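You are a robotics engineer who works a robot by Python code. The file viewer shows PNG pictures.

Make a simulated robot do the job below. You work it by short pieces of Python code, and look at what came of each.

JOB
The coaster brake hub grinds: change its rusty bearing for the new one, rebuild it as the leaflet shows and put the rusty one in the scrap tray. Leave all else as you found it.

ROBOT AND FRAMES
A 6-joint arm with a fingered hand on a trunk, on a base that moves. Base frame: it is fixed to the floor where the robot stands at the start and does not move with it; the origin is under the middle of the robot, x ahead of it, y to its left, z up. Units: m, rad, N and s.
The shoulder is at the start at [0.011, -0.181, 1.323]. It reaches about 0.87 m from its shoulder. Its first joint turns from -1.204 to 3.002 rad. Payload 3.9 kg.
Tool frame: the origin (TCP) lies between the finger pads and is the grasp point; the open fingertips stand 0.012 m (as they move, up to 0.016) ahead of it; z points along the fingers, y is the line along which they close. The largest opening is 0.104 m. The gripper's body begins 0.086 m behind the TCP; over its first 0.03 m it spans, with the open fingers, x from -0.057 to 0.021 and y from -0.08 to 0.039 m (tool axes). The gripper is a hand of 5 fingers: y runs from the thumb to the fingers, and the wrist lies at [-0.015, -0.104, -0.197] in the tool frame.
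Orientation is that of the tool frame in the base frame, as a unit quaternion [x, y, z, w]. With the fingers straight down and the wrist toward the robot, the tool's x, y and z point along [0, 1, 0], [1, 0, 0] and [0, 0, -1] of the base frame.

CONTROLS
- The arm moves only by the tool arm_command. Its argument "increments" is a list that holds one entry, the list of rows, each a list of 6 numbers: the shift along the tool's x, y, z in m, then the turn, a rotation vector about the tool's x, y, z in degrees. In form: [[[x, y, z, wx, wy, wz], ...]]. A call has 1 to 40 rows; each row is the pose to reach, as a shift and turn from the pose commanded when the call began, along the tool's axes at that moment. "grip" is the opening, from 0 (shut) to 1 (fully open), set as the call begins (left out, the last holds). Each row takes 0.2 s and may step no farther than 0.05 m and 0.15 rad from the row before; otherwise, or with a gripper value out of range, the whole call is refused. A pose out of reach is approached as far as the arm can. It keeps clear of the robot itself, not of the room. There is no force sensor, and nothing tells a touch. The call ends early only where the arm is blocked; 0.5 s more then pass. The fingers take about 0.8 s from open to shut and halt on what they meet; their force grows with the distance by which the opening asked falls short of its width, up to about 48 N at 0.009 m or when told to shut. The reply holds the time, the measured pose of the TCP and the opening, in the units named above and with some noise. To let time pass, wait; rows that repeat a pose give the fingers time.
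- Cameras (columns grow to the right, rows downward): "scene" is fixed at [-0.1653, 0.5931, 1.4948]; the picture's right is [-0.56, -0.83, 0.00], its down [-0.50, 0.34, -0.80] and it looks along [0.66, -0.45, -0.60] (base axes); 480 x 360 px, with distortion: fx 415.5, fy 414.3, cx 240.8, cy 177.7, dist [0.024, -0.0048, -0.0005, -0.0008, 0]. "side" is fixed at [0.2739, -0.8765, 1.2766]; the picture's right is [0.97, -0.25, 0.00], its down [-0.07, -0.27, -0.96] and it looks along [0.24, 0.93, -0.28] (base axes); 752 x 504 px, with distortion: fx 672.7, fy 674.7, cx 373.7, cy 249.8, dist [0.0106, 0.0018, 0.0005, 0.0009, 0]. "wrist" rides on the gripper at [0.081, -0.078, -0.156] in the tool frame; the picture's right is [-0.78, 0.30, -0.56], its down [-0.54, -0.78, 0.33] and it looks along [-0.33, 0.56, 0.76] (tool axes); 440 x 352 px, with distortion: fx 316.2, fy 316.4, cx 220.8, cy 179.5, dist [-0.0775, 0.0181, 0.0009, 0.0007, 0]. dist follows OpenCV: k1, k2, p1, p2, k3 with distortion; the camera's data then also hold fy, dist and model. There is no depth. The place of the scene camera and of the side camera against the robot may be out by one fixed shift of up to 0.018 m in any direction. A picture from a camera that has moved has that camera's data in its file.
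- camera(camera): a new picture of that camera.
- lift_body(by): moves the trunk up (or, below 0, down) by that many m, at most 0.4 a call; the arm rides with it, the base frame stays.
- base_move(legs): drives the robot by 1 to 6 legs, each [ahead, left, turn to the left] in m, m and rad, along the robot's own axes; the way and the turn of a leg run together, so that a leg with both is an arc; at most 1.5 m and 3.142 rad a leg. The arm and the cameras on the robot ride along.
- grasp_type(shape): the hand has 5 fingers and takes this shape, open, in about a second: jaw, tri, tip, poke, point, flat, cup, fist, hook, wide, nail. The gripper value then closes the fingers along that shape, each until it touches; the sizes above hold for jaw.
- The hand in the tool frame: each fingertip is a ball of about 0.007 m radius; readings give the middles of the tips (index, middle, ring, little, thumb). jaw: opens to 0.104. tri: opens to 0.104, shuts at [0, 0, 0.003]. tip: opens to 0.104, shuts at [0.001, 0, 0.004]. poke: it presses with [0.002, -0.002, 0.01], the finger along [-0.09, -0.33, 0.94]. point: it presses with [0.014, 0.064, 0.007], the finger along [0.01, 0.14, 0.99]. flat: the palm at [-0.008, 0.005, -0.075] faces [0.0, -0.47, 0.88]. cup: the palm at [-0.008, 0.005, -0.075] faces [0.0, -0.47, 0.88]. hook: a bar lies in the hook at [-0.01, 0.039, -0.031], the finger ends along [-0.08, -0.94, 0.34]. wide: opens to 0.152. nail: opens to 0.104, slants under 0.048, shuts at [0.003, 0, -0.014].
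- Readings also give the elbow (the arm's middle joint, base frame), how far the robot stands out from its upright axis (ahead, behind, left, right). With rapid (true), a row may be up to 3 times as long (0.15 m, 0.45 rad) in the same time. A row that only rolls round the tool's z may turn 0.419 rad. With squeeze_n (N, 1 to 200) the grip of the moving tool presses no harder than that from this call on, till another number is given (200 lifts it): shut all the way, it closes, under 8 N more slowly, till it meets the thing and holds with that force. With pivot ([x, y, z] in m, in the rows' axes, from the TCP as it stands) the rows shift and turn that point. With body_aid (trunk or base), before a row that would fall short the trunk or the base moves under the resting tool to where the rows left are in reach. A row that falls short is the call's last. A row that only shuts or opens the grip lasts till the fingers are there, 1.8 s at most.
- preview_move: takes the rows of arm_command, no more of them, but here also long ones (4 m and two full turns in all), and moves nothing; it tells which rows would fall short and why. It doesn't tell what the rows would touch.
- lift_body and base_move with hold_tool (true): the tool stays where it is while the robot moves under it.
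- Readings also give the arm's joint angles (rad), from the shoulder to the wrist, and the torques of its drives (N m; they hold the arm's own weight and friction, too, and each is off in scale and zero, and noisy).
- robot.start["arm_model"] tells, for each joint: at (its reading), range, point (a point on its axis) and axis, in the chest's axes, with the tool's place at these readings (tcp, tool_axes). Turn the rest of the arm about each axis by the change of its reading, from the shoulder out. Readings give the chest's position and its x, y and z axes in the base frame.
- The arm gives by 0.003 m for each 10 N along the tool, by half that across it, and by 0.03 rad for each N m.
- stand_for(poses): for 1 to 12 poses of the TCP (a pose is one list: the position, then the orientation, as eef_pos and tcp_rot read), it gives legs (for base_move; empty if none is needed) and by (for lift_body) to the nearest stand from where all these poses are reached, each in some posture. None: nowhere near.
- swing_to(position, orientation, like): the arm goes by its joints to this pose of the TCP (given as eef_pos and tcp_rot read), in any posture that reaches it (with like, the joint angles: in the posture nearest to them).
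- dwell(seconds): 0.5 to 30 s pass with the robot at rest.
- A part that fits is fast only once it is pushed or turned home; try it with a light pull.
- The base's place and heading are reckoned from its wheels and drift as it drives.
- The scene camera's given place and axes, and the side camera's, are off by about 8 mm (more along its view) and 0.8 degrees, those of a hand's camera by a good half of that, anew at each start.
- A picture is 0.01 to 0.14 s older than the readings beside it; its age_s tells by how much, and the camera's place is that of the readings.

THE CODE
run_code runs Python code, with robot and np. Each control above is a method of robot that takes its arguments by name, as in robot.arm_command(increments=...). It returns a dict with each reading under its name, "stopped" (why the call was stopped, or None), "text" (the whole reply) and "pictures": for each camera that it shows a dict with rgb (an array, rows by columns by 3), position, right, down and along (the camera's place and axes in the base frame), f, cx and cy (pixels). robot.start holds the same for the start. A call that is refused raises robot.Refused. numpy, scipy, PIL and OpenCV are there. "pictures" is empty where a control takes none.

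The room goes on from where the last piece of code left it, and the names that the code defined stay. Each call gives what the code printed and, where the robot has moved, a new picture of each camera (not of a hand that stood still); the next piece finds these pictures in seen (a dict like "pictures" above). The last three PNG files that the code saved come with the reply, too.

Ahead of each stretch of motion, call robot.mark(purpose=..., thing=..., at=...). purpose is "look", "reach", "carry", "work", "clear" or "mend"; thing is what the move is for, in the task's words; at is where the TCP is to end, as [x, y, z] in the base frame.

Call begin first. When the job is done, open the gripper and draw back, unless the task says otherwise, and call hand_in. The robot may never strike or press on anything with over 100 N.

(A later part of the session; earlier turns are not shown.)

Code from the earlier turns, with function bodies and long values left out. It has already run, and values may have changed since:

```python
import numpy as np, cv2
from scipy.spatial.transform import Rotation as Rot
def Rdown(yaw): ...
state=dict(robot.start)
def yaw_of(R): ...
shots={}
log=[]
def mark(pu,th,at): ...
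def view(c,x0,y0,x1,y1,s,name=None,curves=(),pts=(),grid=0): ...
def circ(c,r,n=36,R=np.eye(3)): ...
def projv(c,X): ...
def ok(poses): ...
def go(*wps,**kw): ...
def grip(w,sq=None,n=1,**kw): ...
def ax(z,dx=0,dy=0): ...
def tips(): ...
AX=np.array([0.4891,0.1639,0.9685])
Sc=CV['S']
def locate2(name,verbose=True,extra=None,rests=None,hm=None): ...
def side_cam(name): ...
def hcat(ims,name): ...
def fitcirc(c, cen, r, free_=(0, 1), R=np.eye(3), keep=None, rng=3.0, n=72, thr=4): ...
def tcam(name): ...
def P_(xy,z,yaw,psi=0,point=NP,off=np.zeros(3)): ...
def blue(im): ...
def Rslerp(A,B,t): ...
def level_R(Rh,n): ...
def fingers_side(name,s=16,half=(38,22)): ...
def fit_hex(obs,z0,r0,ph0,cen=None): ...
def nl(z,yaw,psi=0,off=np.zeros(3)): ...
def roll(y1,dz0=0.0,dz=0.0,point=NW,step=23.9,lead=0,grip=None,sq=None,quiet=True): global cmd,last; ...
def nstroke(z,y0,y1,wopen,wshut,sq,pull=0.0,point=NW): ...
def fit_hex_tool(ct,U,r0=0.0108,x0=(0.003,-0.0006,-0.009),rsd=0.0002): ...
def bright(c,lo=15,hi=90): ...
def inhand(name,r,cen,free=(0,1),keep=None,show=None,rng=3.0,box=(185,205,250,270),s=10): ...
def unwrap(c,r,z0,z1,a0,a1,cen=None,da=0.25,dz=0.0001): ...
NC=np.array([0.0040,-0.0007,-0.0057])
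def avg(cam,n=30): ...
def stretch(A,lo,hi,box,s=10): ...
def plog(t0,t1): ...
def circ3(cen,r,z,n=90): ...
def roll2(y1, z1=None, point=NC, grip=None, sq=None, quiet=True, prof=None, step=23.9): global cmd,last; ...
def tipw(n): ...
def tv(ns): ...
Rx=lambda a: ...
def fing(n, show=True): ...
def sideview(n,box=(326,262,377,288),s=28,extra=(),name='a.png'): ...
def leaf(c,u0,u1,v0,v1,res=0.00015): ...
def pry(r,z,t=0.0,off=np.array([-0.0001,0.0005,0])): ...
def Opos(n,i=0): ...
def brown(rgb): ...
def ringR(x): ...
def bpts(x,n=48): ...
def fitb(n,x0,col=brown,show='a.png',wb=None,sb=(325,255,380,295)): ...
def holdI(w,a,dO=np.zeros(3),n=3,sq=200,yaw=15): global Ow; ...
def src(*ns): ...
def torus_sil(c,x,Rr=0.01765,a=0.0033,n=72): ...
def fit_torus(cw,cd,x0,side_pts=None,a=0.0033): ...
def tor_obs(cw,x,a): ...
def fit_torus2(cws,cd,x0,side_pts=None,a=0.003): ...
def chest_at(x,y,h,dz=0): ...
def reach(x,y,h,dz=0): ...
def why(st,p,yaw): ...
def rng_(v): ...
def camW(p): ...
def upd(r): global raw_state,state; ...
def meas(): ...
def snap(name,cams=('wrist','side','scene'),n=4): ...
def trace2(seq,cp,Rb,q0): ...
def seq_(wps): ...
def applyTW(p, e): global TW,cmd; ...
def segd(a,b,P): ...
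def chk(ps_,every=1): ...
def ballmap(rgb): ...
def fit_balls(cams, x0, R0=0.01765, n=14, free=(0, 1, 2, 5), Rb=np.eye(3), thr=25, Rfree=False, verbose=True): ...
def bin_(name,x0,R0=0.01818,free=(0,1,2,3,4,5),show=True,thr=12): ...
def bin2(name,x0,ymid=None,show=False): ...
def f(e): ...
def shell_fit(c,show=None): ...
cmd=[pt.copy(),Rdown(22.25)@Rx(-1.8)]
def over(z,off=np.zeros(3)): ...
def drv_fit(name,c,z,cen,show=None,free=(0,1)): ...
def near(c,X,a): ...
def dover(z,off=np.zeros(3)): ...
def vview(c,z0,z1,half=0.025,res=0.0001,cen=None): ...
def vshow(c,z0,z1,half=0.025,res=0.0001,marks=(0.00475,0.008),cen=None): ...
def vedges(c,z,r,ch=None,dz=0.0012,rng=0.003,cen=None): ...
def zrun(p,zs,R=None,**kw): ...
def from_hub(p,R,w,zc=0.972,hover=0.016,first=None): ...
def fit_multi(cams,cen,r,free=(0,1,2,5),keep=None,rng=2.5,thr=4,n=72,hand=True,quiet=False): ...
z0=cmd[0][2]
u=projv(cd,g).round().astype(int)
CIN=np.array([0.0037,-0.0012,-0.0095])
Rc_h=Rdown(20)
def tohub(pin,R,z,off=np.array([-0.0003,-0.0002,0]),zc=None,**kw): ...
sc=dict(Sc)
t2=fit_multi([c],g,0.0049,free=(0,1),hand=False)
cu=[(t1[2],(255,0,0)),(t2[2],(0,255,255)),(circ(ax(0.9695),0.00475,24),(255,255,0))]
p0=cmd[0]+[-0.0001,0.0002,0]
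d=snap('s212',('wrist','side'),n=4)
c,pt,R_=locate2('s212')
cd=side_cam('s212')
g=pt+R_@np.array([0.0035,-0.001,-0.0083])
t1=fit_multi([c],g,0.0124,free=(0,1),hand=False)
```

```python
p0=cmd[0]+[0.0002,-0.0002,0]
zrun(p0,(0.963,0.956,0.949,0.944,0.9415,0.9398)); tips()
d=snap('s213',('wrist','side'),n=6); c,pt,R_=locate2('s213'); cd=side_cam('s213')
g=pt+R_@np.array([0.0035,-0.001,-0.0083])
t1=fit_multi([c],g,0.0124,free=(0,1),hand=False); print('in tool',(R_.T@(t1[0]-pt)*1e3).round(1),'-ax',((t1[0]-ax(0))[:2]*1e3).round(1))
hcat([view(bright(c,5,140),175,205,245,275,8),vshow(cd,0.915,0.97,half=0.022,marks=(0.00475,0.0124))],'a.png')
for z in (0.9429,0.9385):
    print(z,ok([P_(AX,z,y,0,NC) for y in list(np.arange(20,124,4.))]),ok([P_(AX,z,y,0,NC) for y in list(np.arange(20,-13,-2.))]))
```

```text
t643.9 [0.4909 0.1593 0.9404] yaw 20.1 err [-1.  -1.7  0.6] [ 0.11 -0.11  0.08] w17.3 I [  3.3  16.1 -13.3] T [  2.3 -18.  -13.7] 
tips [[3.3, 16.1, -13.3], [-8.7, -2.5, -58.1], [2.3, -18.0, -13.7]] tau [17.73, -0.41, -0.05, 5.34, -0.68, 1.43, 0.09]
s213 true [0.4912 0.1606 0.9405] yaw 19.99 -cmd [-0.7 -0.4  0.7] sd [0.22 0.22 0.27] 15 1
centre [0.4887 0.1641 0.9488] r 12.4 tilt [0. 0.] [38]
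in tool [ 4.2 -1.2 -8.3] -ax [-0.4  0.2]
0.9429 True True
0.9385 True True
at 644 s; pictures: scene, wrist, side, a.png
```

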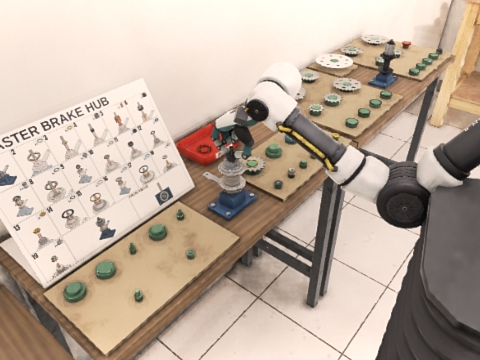

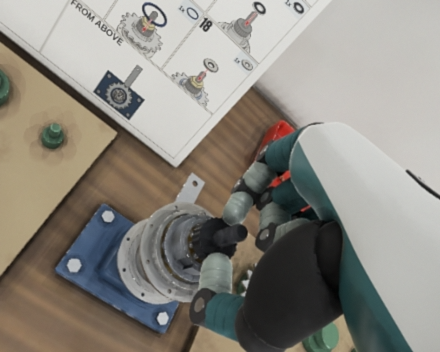

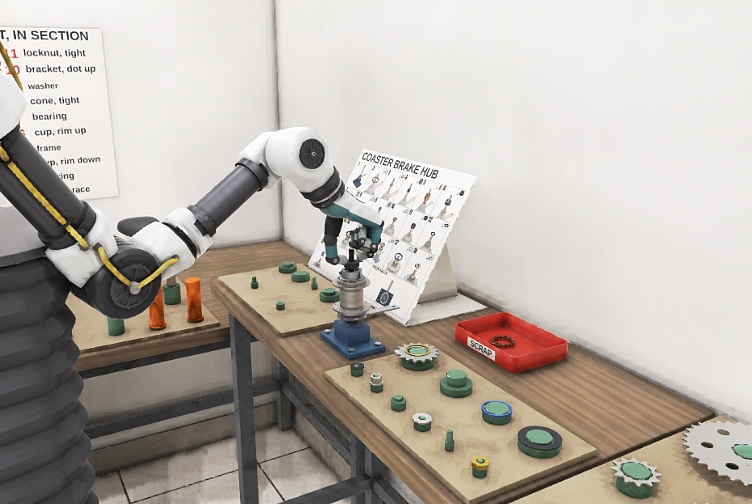

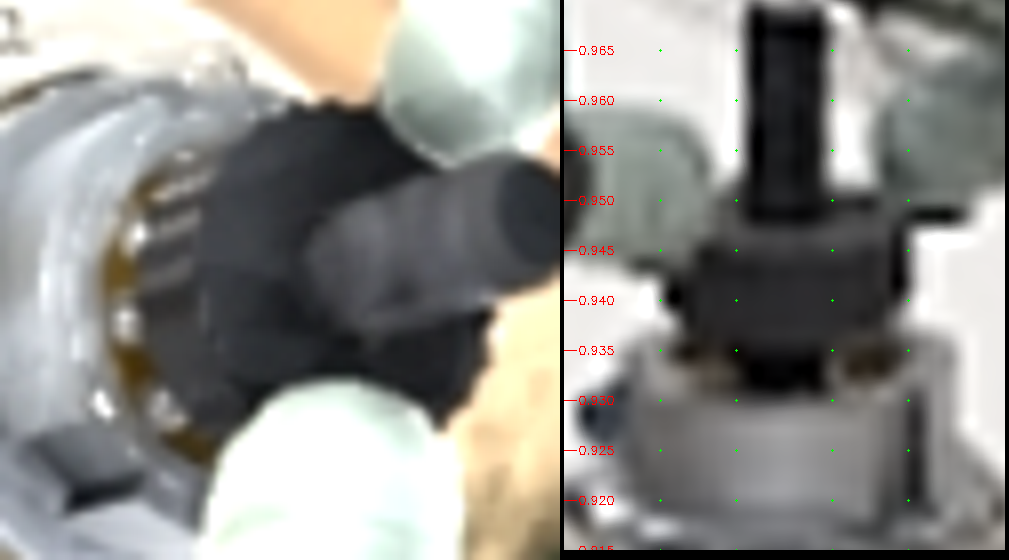

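```python
mark('work','cone',P_(AX,0.9389,-10,0,NC)[0])
grip(0.0125,30,quiet=True)
roll(-10,dz0=-0.0008,lead=1,point=NC,quiet=False)
def cstroke(z,push=0.0003,y0=120,y1=-10,wo=0.027,ws=0.0135):
    zc=(cmd[0]+cmd[1]@NC)[2]
    roll(y0,dz0=z-zc,lead=1,grip=wo,sq=200,point=NC)
    grip(ws,200,quiet=True)
    roll(y1,dz0=-push,lead=1 if push else 0,quiet=False,point=NC)
def zprof(name,lo=0.925,hi=0.962,half=0.005):
    im,e=vview(side_cam(name),lo,hi,half,0.0001); return im.astype(np.float32).mean((1,2))
snap('c0',('side',),n=8)
cstroke(0.9430); snap('c1',('side','wrist'),n=8)
cstroke(0.9427); snap('c2',('side','wrist'),n=8)
print([(k,round(v['state']['time_s']),v['cmd'][0].round(4),round(yaw_of(v['cmd'][1]))) for k,v in shots.items() if 'cmd' in v and 290<v['state']['time_s']<415])
hcat([vshow(side_cam(k),0.915,0.97,half=0.022,marks=(0.00475,0.0124)) for k in ('c0','c1','c2')],'a.png')
```

```text
t645.5 z 0.9447 yaw -9.7 err [-1.1 -1.2  1.7] zerr 1.1 w16.1 I [  3.9  16.2 -12.8] T [  2.1 -18.  -14.8] tau1 17.59 
t650.5 z 0.9427 yaw -9.8 err [-0.6 -1.7  0.5] zerr 0.8 w17.8 I [  3.1  16.6 -12.5] T [  2.  -18.1 -15.1] tau1 17.77 
t656.3 z 0.9424 yaw -8.9 err [-0.5 -2.4  1.7] zerr 1.7 w16.8 I [  3.5  15.7 -13. ] T [  6.7 -18.1 -13.3] tau1 17.74 
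[('s89', 318, array([0.4913, 0.1657, 0.9511]), 117), ('s90', 319, array([0.4913, 0.1657, 0.9551]), 117), ('s91', 324, array([ 0.546 , -0.2508,  0.8345]), 20), ('s92', 325, array([ 0.5444, -0.251 ,  0.8264]), 20), ('s93', 326, array([ 0.5447, -0.2507,  0.8179]), 20), ('s94', 331, array([0.4908, 0.1616, 0.953 ]), 20), ('s95', 332, array([0.4898, 0.1594, 0.9383]), 20), ('s96', 334, array([0.4898, 0.1601, 0.9463]), 20), ('s97', 337, array([0.468 , 0.0313, 0.828 ]), 20), ('s98', 338, array([0.4689, 0.0308, 0.8153]), 20), ('s99', 345, array([0.4884, 0.1614, 0.9417]), -15), ('s100', 347, array([0.4884, 0.1614, 0.9425]), -15), ('s101', 349, array([0.49  , 0.1614, 0.9425]), 20), ('s102', 356, array([0.4881, 0.1643, 0.9446]), -6), ('s103', 382, array([0.4893, 0.1629, 0.946 ]), 119), ('s104', 383, array([0.4893, 0.1629, 0.946 ]), 119), ('s105', 385, array([0.4891, 0.1629, 0.9448]), 105), ('s106', 386, array([0.4892, 0.1629, 0.9448]), 112), ('s107', 394, array([0.4881, 0.1613, 0.9423]), -22), ('s108', 396, array([0.4908, 0.1617, 0.9423]), 38), ('s109', 399, array([0.4908, 0.1617, 0.9423]), 38), ('s110', 400, array([0.4911, 0.1619, 0.9423]), 45), ('s111', 400, array([0.4911, 0.1619, 0.9423]), 45), ('s112', 401, array([0.4913, 0.1622, 0.9423]), 53), ('s113', 402, array([0.4913, 0.1622, 0.9483]), 53), ('s114', 410, array([0.4897, 0.1599, 0.9343]), -2), ('s115', 411, array([0.4897, 0.1599, 0.9343]), -2), ('s116', 412, array([0.4902, 0.16  , 0.9343]), 6), ('s117', 412, array([0.4902, 0.16  , 0.9343]), 6), ('s118', 413, array([0.4927, 0.1621, 0.9343]), 53)]
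at 656 s; pictures: scene, wrist, side, a.png
```

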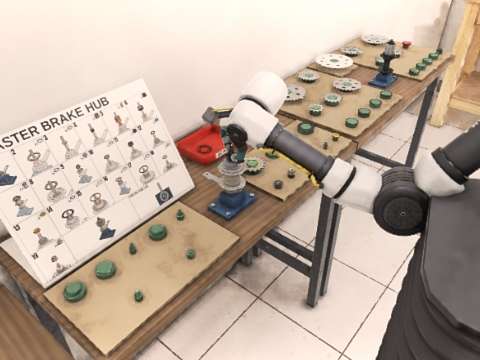

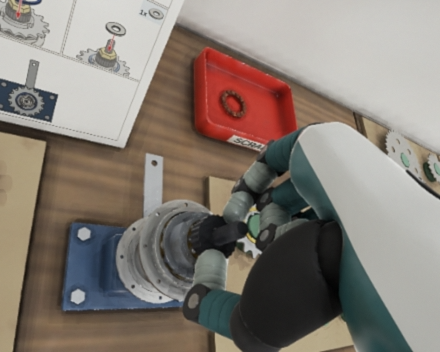

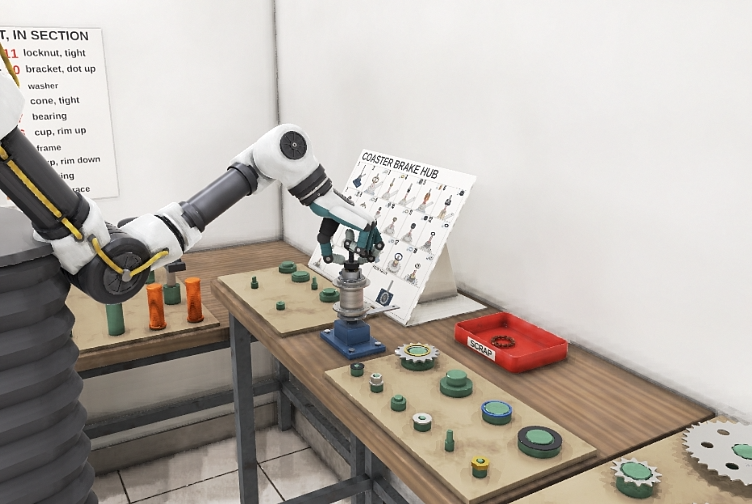

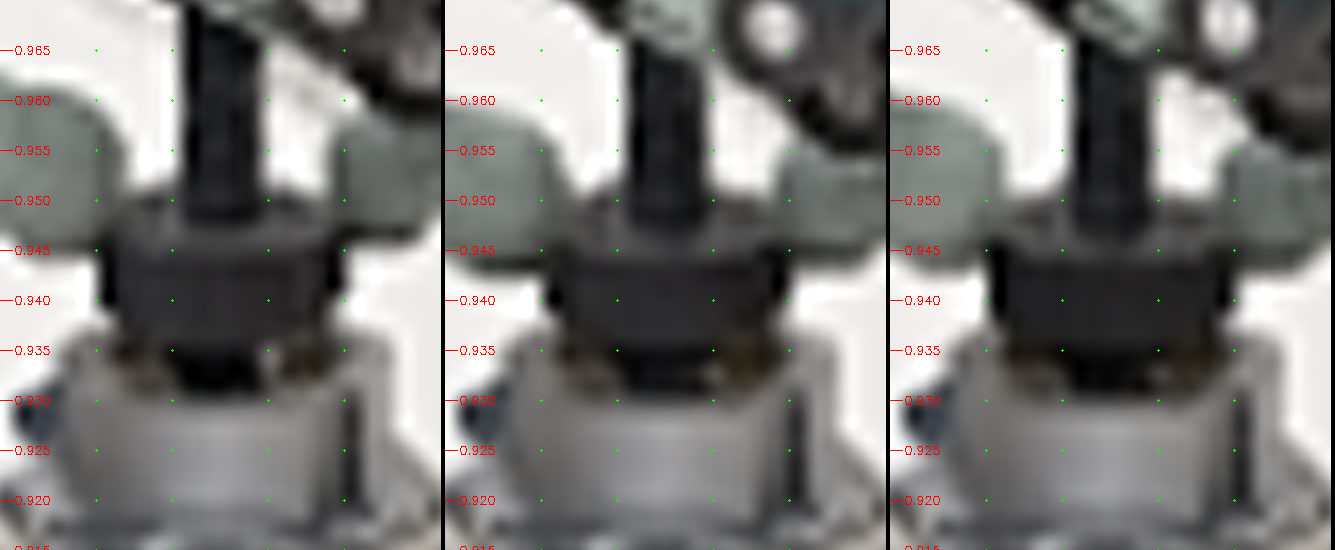

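```python
def cone_z(name,lo=0.937,hi=0.9475,verbose=True):
    im,e=vview(side_cam(name),0.930,0.956,0.007,0.0001); g=im.astype(np.float32).mean(2); z=0.956-np.arange(g.shape[0])*0.0001
    # straighten the near edge of the top face
    u=(np.arange(g.shape[1])-70)*0.0001; dz=(0.0124-np.sqrt(0.0124**2-u**2))*0.315
    G=np.array([np.interp(z[::-1]+d_,z[::-1],g[::-1,i]) for i,d_ in enumerate(dz)]).mean(0); zz=z[::-1]
    gr=np.gradient(cv2.GaussianBlur(G[:,None].astype(np.float32),(0,0),3)[:,0]); m=(zz>lo)&(zz<hi); k=np.where(m)[0][gr[m].argmax()]
    lo_=G[k-22:k-12].mean(); hi_=G[k+8:k+14].mean(); seg=G[k-15:k+12]; zc=np.interp((lo_+hi_)/2,np.maximum.accumulate(seg),zz[k-15:k+12])
    return zc+0.0124*0.315,(zz,G)
import matplotlib
for k in ('s99','s100','s101','s102','s114','s213','c0','c1','c2'): print(k,round(cone_z(k)[0],4))
hcat([vshow(side_cam(k),0.915,0.97,half=0.022,marks=(0.00475,0.0124)) for k in ('s99','s114','c2')],'a.png')
hcat([view(bright(tcam(k),5,140),175,195,260,290,8) for k in ('c1','c2')],'b.png')
plog(644,657)
```

```text
Traceback (most recent call last):
  File "code315", line 10, in <module>
    import matplotlib
ModuleNotFoundError: No module named 'matplotlib'
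at 656 s; pictures: none, as the robot has not moved
```

```python
for k in ('s99','s100','s101','s102','s114','s213','c0','c1','c2'): print(k,round(cone_z(k)[0],4))
hcat([vshow(side_cam(k),0.915,0.97,half=0.022,marks=(0.00475,0.0124)) for k in ('s99','s114','c2')],'a.png')
hcat([view(bright(tcam(k),5,140),175,195,260,290,8) for k in ('c1','c2')],'b.png')
plog(644,657)
```

```text
s99 0.9473
s100 0.949
s101 0.9417
s102 0.9509
s114 0.951
s213 0.9485
c0 0.9482
c1 0.9477
c2 0.9476
644.5 z0.9398 y  20.0 p 0 e [-1.  -1.7  0.5] ez0.0 w16.8 I [  3.3  16.1 -13.3] T [  2.3 -18.  -13.7] [-0.44, 1.32, 0.03]
645.5 z0.9390 y -10.0 p 0 e [-1.1 -1.2  1.7] ez0.3 w16.1 I [  3.9  16.2 -12.8] T [  2.1 -18.  -14.8] [-0.73, 1.04, 0.07]
647.4 z0.9373 y 120.0 p 0 e [-2.6 -1.1 -1.2] ez0.1 w27.4 I [  2.2  21.2 -14.1] T [  3.  -21.7 -14.6] [0.05, 0.13, 0.04]
648.6 z0.9373 y 120.0 p 0 e [-2.  -2.1  1. ] ez0.0 w18.4 I [  2.   17.9 -13.5] T [  1.2 -17.  -13.9] [0.29, 0.22, 0.04]
650.5 z0.9370 y -10.0 p 0 e [-0.6 -1.7  0.5] ez0.2 w17.8 I [  3.1  16.6 -12.5] T [  2.  -18.1 -15.1] [-0.85, 1.38, 0.09]
653.0 z0.9370 y 120.0 p 0 e [-2.8 -2.   0.8] ez0.5 w26.6 I [  2.7  21.6 -12.1] T [  2.  -21.1 -15.1] [0.05, 0.09, 0.04]
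654.2 z0.9370 y 120.0 p 0 e [-1.7 -0.  -0.2] ez0.2 w17.8 I [  2.1  17.  -12.9] T [  3.4 -17.2 -14.1] [0.14, -0.08, 0.06]
656.3 z0.9367 y -10.0 p 0 e [-0.5 -2.4  1.7] ez1.1 w16.8 I [  3.5  15.7 -13. ] T [  6.7 -18.1 -13.3] [-0.3, 1.15, 0.13]
at 656 s; pictures: a.png, b.png
```

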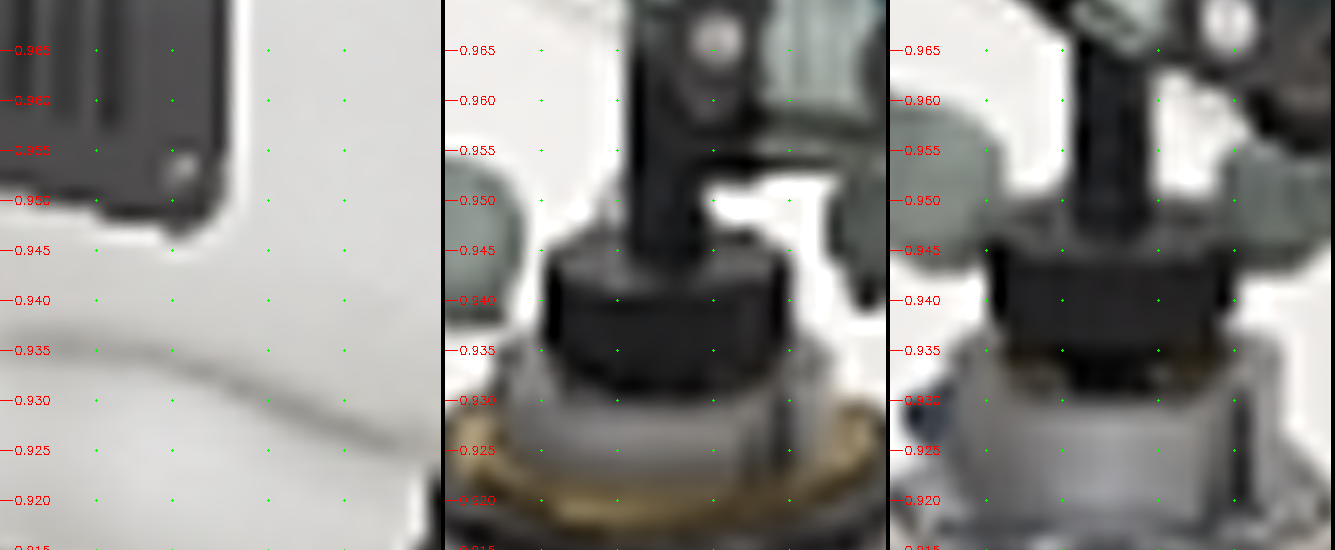

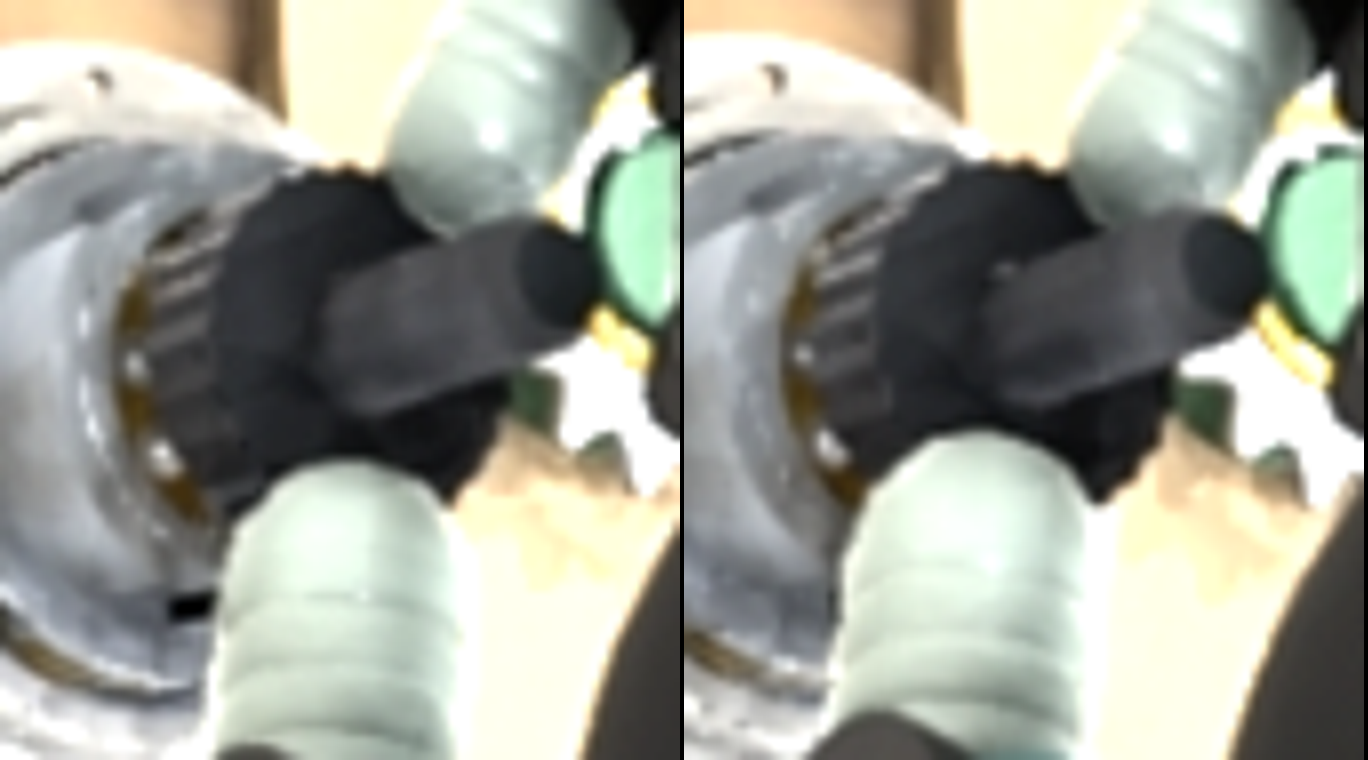

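```python
def axle_in_tool(name,show=False):
    ct=tcam(name); p,R=shots[name]['cmd']; zt=-(0.9695-p[2]-0.0005)
    cc,x,Xc,q=fitcirc(ct,[0.004,-0.0007,zt],0.00475,(0,1),rng=3.5,keep=None); return (cc*1e3).round(1),q,Xc
for k in ('c1','c2'): print(k,axle_in_tool(k)[:2])
zc=(cmd[0]+cmd[1]@NC)[2]
roll(120,dz0=0.9418-zc,lead=1,grip=0.027,sq=200,point=NC,quiet=False)
snap('c3a',('side','wrist'),n=4); print(axle_in_tool('c3a')[:2])
grip(0.0135,200)
snap('c3b',('side','wrist'),n=4); print(axle_in_tool('c3b')[:2])
roll(-10,point=NC,quiet=False)
snap('c3',('side','wrist'),n=8); print(axle_in_tool('c3')[:2], cone_z('c3')[0])
hcat([view(bright(tcam(k),5,140),175,195,260,290,6,curves=[(axle_in_tool(k)[2],(255,0,0))]) for k in ('c3a','c3b','c3')],'b.png')
hcat([vshow(side_cam(k),0.915,0.97,half=0.022,marks=(0.00475,0.0124)) for k in ('c2','c3')],'a.png'); plog(656.5,670)
```

```text
c1 (array([  4. ,  -1.8, -32. ]), (42.5, 0.58))
c2 (array([  6. ,  -2.4, -32.3]), (46.3, 0.81))
t659.2 z 0.9418 yaw 121.1 err [-1.4 -1.1  0.1] zerr -0.7 w27.2 I [  2.5  20.6 -13.1] T [  2.5 -22.  -15.1] tau1 23.26 
(array([  5.7,  -1. , -32.9]), (48.4, 0.67))
t660.4 [0.4919 0.1644 0.9376] yaw 121.1 err [-1.1 -2.8  1.5] [-0.21  0.17  1.13] w18.2 I [  1.4  17.3 -13.3] T [  2.  -17.4 -13.6] 
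(array([  5.1,  -1.1, -32.9]), (48.2, 0.55))
t662.1 z 0.9418 yaw -8.3 err [-1.8 -0.7  0.4] zerr 0.6 w17.6 I [  2.8  17.8 -12.5] T [  2.1 -18.1 -15.3] tau1 18.04 
(array([  4.1,  -1.8, -32.9]), (39.1, 0.65)) 0.9473682289503601
659.2 z0.9361 y 120.0 p 0 e [-1.4 -1.1  0.1] ez1.1 w27.2 I [  2.5  20.6 -13.1] T [  2.5 -22.  -15.1] [-0.09, 0.25, 0.05]
660.4 z0.9361 y 120.0 p 0 e [-1.1 -2.8  1.5] ez1.1 w18.2 I [  1.4  17.3 -13.3] T [  2.  -17.4 -13.6] [0.28, 0.01, 0.06]
662.1 z0.9361 y -10.0 p 0 e [-1.8 -0.7  0.4] ez1.7 w17.6 I [  2.8  17.8 -12.5] T [  2.1 -18.1 -15.3] [-0.72, 1.03, 0.09]
at 662 s; pictures: scene, wrist, side, b.png, a.png
```

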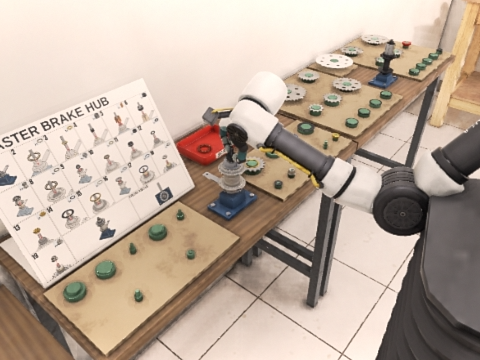

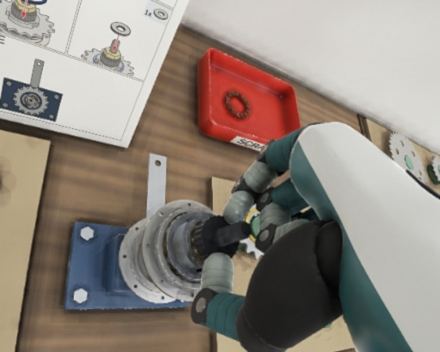

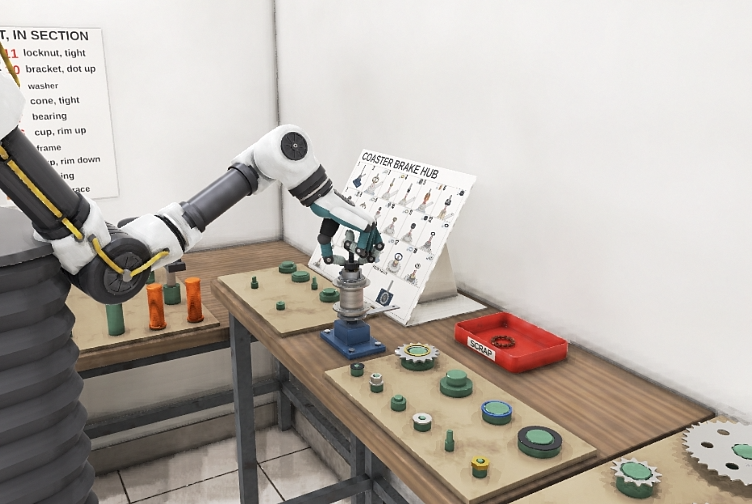

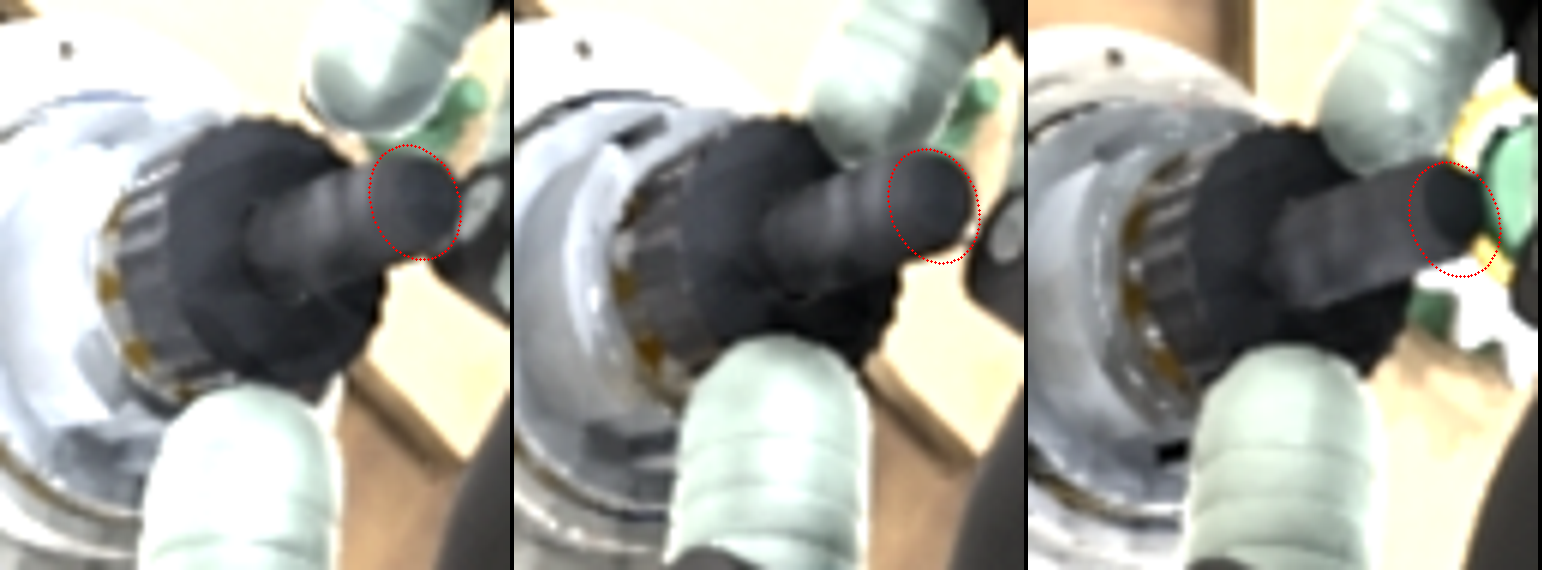

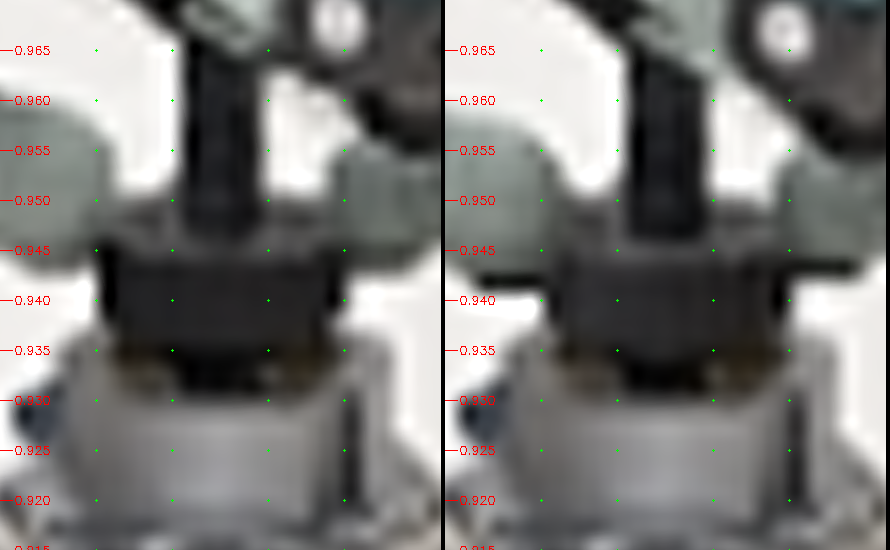

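```python
print(state['text'][:400])
for k in ('s114','c1','c2','c3a','c3b','c3'):
    ct=tcam(k); p,R=shots[k]['cmd']; ztop={'s114':0.9442,'c1':0.9479,'c2':0.9476,'c3a':0.9476,'c3b':0.9476,'c3':0.9473}[k]
    cc_,pt,R_=locate2(k,verbose=False)
    t=fit_multi([ct],[0.004,-0.0007,-(ztop-pt[2])],0.0124,free=(0,1),hand=False,quiet=True)
    print(k,'cone in tool',(t[0]*1e3).round(1),'axle by landmarks',(R_.T@(ax(ztop)-pt)*1e3).round(1),'true-cmd',((pt-p)*1e3).round(1),'yaw %.1f'%(yaw_of(R_)-yaw_of(R)))
```

```text
time_s: 662.1
eef_pos: [0.4887, 0.1564, 0.9369]
tcp_rot: [0.758, 0.652, 0.0, -0.002]
gripper_width: 0.0176
shape: nail
fingertips: [[0.0028, 0.0178, -0.0125], [-0.0083, -0.0013, -0.0596], [-0.0253, -0.0047, -0.0663], [-0.0364, -0.0057, -0.0709], [0.0021, -0.0181, -0.0153]]
joint angles: [0.51, -0.223, 0.0, 1.511, -0.616, -1.492, 0.628]
joint torques: [18.04, -2.15, -0.12, 4.67, -0.72, 1.03, 0.09]

s114 cone in tool [  3.4  -0.8 -10.4] axle by landmarks [  3.3  -1.  -10.4] true-cmd [ 0.3  0.7 -0.5] yaw 0.4
c1 cone in tool [ 4.4 -0.5 -9.8] axle by landmarks [ 4.2 -0.4 -9.7] true-cmd [-1.1 -0.8  1.1] yaw 0.2
c2 cone in tool [ 5.6 -0.3 -9.1] axle by landmarks [ 5.4 -0.5 -9.1] true-cmd [-1.1 -2.   1.8] yaw 1.1
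c3a cone in tool [  5.1  -0.6 -11.9] axle by landmarks [  4.7   0.6 -11.9] true-cmd [ 0.4 -1.3 -0.4] yaw 1.1
c3b cone in tool [  4.3   0.6 -10.5] axle by landmarks [  4.3   1.1 -10.5] true-cmd [ 0.3 -2.1  1. ] yaw 1.1
c3 cone in tool [  4.3  -0.3 -10.2] axle by landmarks [  4.1  -0.4 -10.2] true-cmd [-1.  -0.7  1. ] yaw 1.7
at 662 s; pictures: none, as the robot has not moved
```

```python
def resync(dp,dyaw,point=NC):
    global cmd
    cen=cmd[0]+cmd[1]@point; R=Rot.from_euler('z',dyaw,degrees=True).as_matrix()@cmd[1]; cmd=[cen+np.array(dp)-R@point,R]
def roll3(y1,cen1=None,point=NC,dz=0.0,grip=None,sq=None,quiet=True,step=23.9,lead=1):
    global cmd,last
    y0=yaw_of(cmd[1]); n=int(np.ceil(abs(y1-y0)/step-1e-9)); cen=cmd[0]+cmd[1]@point
    s=np.zeros(3) if cen1 is None else cmd[1].T@(np.array(cen1)-cen)
    rows=([list(s)+[0,0,0]]*lead if cen1 is not None else [])+[list(s)+[0,0,-(y1-y0)*k/n] for k in range(1,n+1)]
    if dz: rows.append(list(s+[0,0,-dz])+[0,0,-(y1-y0)])
    a=dict(increments=[[[float(v) for v in r] for r in rows]],pivot=[float(v) for v in point])
    if grip is not None: a['grip']=float(grip/0.104)
    if sq is not None: a['squeeze_n']=sq
    r=upd(robot.arm_command(**a)); R=Rdown(y1); cmd=[cen+cmd[1]@s+[0,0,dz]-R@point,R]
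    p,Rm=meas(); last=(p,Rm); log.append((r['time_s'],cmd[0].copy(),cmd[1].copy(),p,Rm,r['gripper_width'],r['joint angles'],r['joint torques'],r['eef_pos'],r['fingertips']))
    ft=np.array(r['fingertips'])*1e3; note=[l for l in r['text'].split('\n') if ':' not in l[:45] and l.strip()]
    if not quiet or r['stopped'] or note: print('t%.1f'%r['time_s'],'z %.4f'%(cmd[0]+R@point)[2],'yaw %.1f'%yaw_of(Rm),'err',((p-cmd[0])*1e3).round(1),'w%.1f'%(r['gripper_width']*1e3),'I',ft[0].round(1),'T',ft[4].round(1),r['joint torques'][4:],r['stopped'] or '',note)
    if r['stopped']: raise RuntimeError('stopped')
    return r
def cstroke(z,y0=119,y1=-5,wo=0.027,ws=0.0135,sq=200,point=NC,off=(0,0)):
    roll3(y0,ax(z,*off),point,grip=wo,sq=200)
    grip(ws,sq,quiet=True)
    roll3(y1,None,point,quiet=False)
resync([-0.0003,-0.0010,0],1.1)
ztop=0.9474
for i in range(4,9):
    cstroke(ztop-0.0058); ztop-=0.0003
    snap('c%d'%i,('side','wrist'),n=5); print('   cone z %.4f'%cone_z('c%d'%i,hi=0.9455)[0])
hcat([vshow(side_cam(k),0.915,0.97,half=0.022,marks=(0.00475,0.0124)) for k in ('c4','c6','c8')],'a.png')
```

```text
t667.3 z 0.9416 yaw -4.4 err [-1.1 -0.7  1.7] w20.5 I [  3.5  16.3 -14.7] T [  0.7 -17.9 -14.9] [-0.71, 1.0, 0.1]  []
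   cone z 0.9471
t672.5 z 0.9413 yaw -4.4 err [-1.3 -0.2  1.1] w18.1 I [  2.5  16.7 -13. ] T [  1.6 -18.4 -15.4] [-0.84, 1.06, 0.08]  []
   cone z 0.9466
t678.0 z 0.9410 yaw -4.3 err [-0.6 -0.8  1. ] w17.6 I [  3.   16.3 -12.5] T [  1.9 -17.8 -15.7] [-0.76, 0.75, 0.02]  []
   cone z 0.9460
t683.5 z 0.9407 yaw -4.6 err [-1.  -2.4  2.3] w18.0 I [  6.9  15.7 -12.6] T [  0.4 -17.8 -14.3] [-0.4, 1.08, 0.13]  []
   cone z 0.9459
t688.8 z 0.9404 yaw -4.8 err [-1.2 -3.1  1.3] w17.5 I [  8.   16.1 -12.4] T [  1.8 -17.5 -13.5] [-0.52, 0.95, 0.1]  []
   cone z 0.9458
at 689 s; pictures: scene, wrist, side, a.png
```

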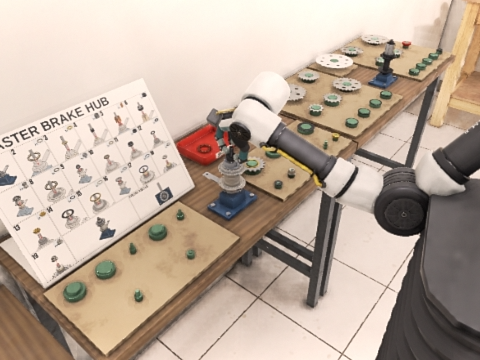

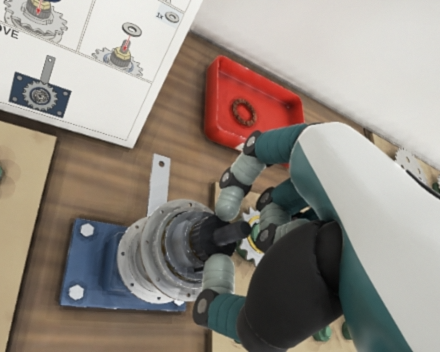

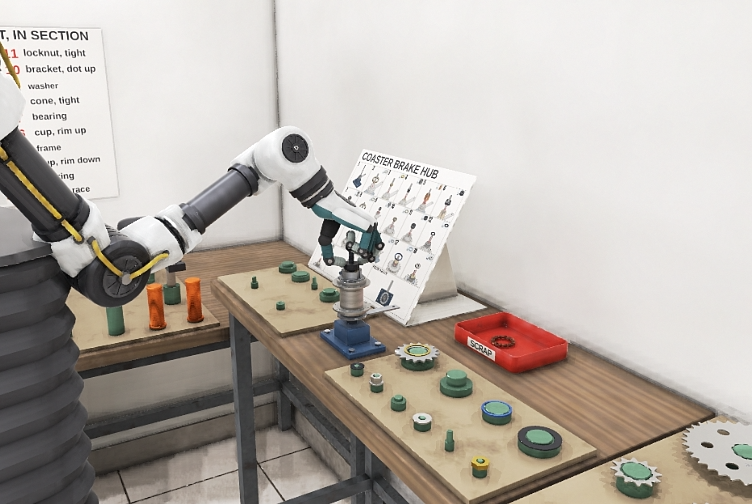

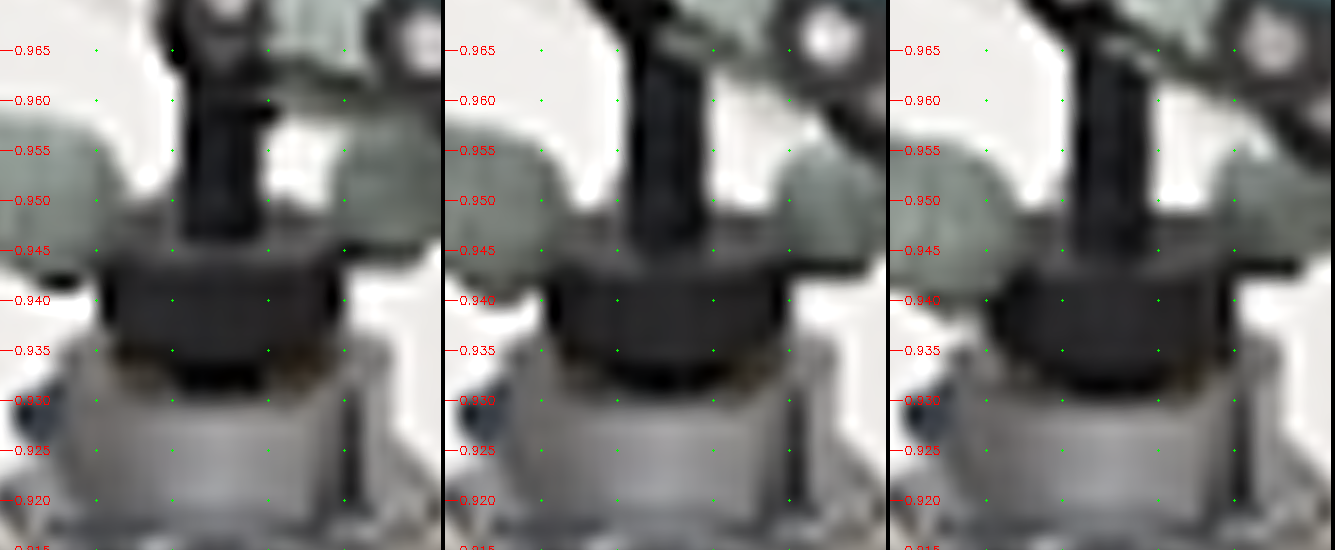

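```python
ztop=0.9458
for i in range(9,12):
    cstroke(ztop-0.0062); ztop-=0.0003
    snap('c%d'%i,('side','wrist'),n=6); print('   cone z %.4f'%cone_z('c%d'%i,hi=0.9445)[0])
print('ref',cone_z('s114',hi=0.9445)[0])
for k in ['s114']+['c%d'%i for i in range(1,12)]:
    cc_,pt,R_=locate2(k,verbose=False); t=fit_multi([cc_],ax(0.946),0.0124,free=(0,1),hand=False,quiet=True); dd=R_.T@(t[0]-ax(0.946)); print(k,(dd*1e3).round(2),'z %.4f'%(0.946+(-dd[0]+dd[1])/2/0.53))
hcat([vshow(side_cam(k),0.915,0.97,half=0.022,marks=(0.00475,0.0124)) for k in ('c9','c10','c11','s114')],'a.png')
```

```text
t694.4 z 0.9396 yaw -4.5 err [ 0.  -2.9  2.1] w17.9 I [  6.1  17.  -12.4] T [  1.5 -18.  -14.7] [-0.16, 1.43, 0.14]  []
   cone z 0.9456
t699.7 z 0.9393 yaw -4.4 err [-0.9 -0.6  1. ] w18.0 I [  2.7  17.8 -13.3] T [  1.8 -17.4 -14.7] [-0.72, 0.98, 0.07]  []
   cone z 0.9450
t705.1 z 0.9390 yaw -4.7 err [-0.1 -1.5  1.4] w17.3 I [  7.   15.9 -12.8] T [  0.4 -17.5 -14.2] [-0.58, 1.08, 0.07]  []
   cone z 0.9445
ref 0.9443740793219212
s114 [ 1.12 -0.59 -0.  ] z 0.9444
c1 [-0.93  1.24 -0.  ] z 0.9480
c2 [-0.76  1.06  0.  ] z 0.9477
c3 [-0.5  0.9 -0. ] z 0.9473
c4 [-0.18  0.34  0.  ] z 0.9465
c5 [-0.14  0.61  0.  ] z 0.9467
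c6 [0.03 0.26 0.  ] z 0.9462
c7 [0.15 0.27 0.  ] z 0.9461
c8 [ 0.38 -0.46 -0.  ] z 0.9452
c9 [ 0.39 -0.47 -0.  ] z 0.9452
c10 [ 0.87 -0.61 -0.  ] z 0.9446
c11 [ 0.84 -0.68  0.  ] z 0.9446
at 705 s; pictures: scene, wrist, side, a.png
```

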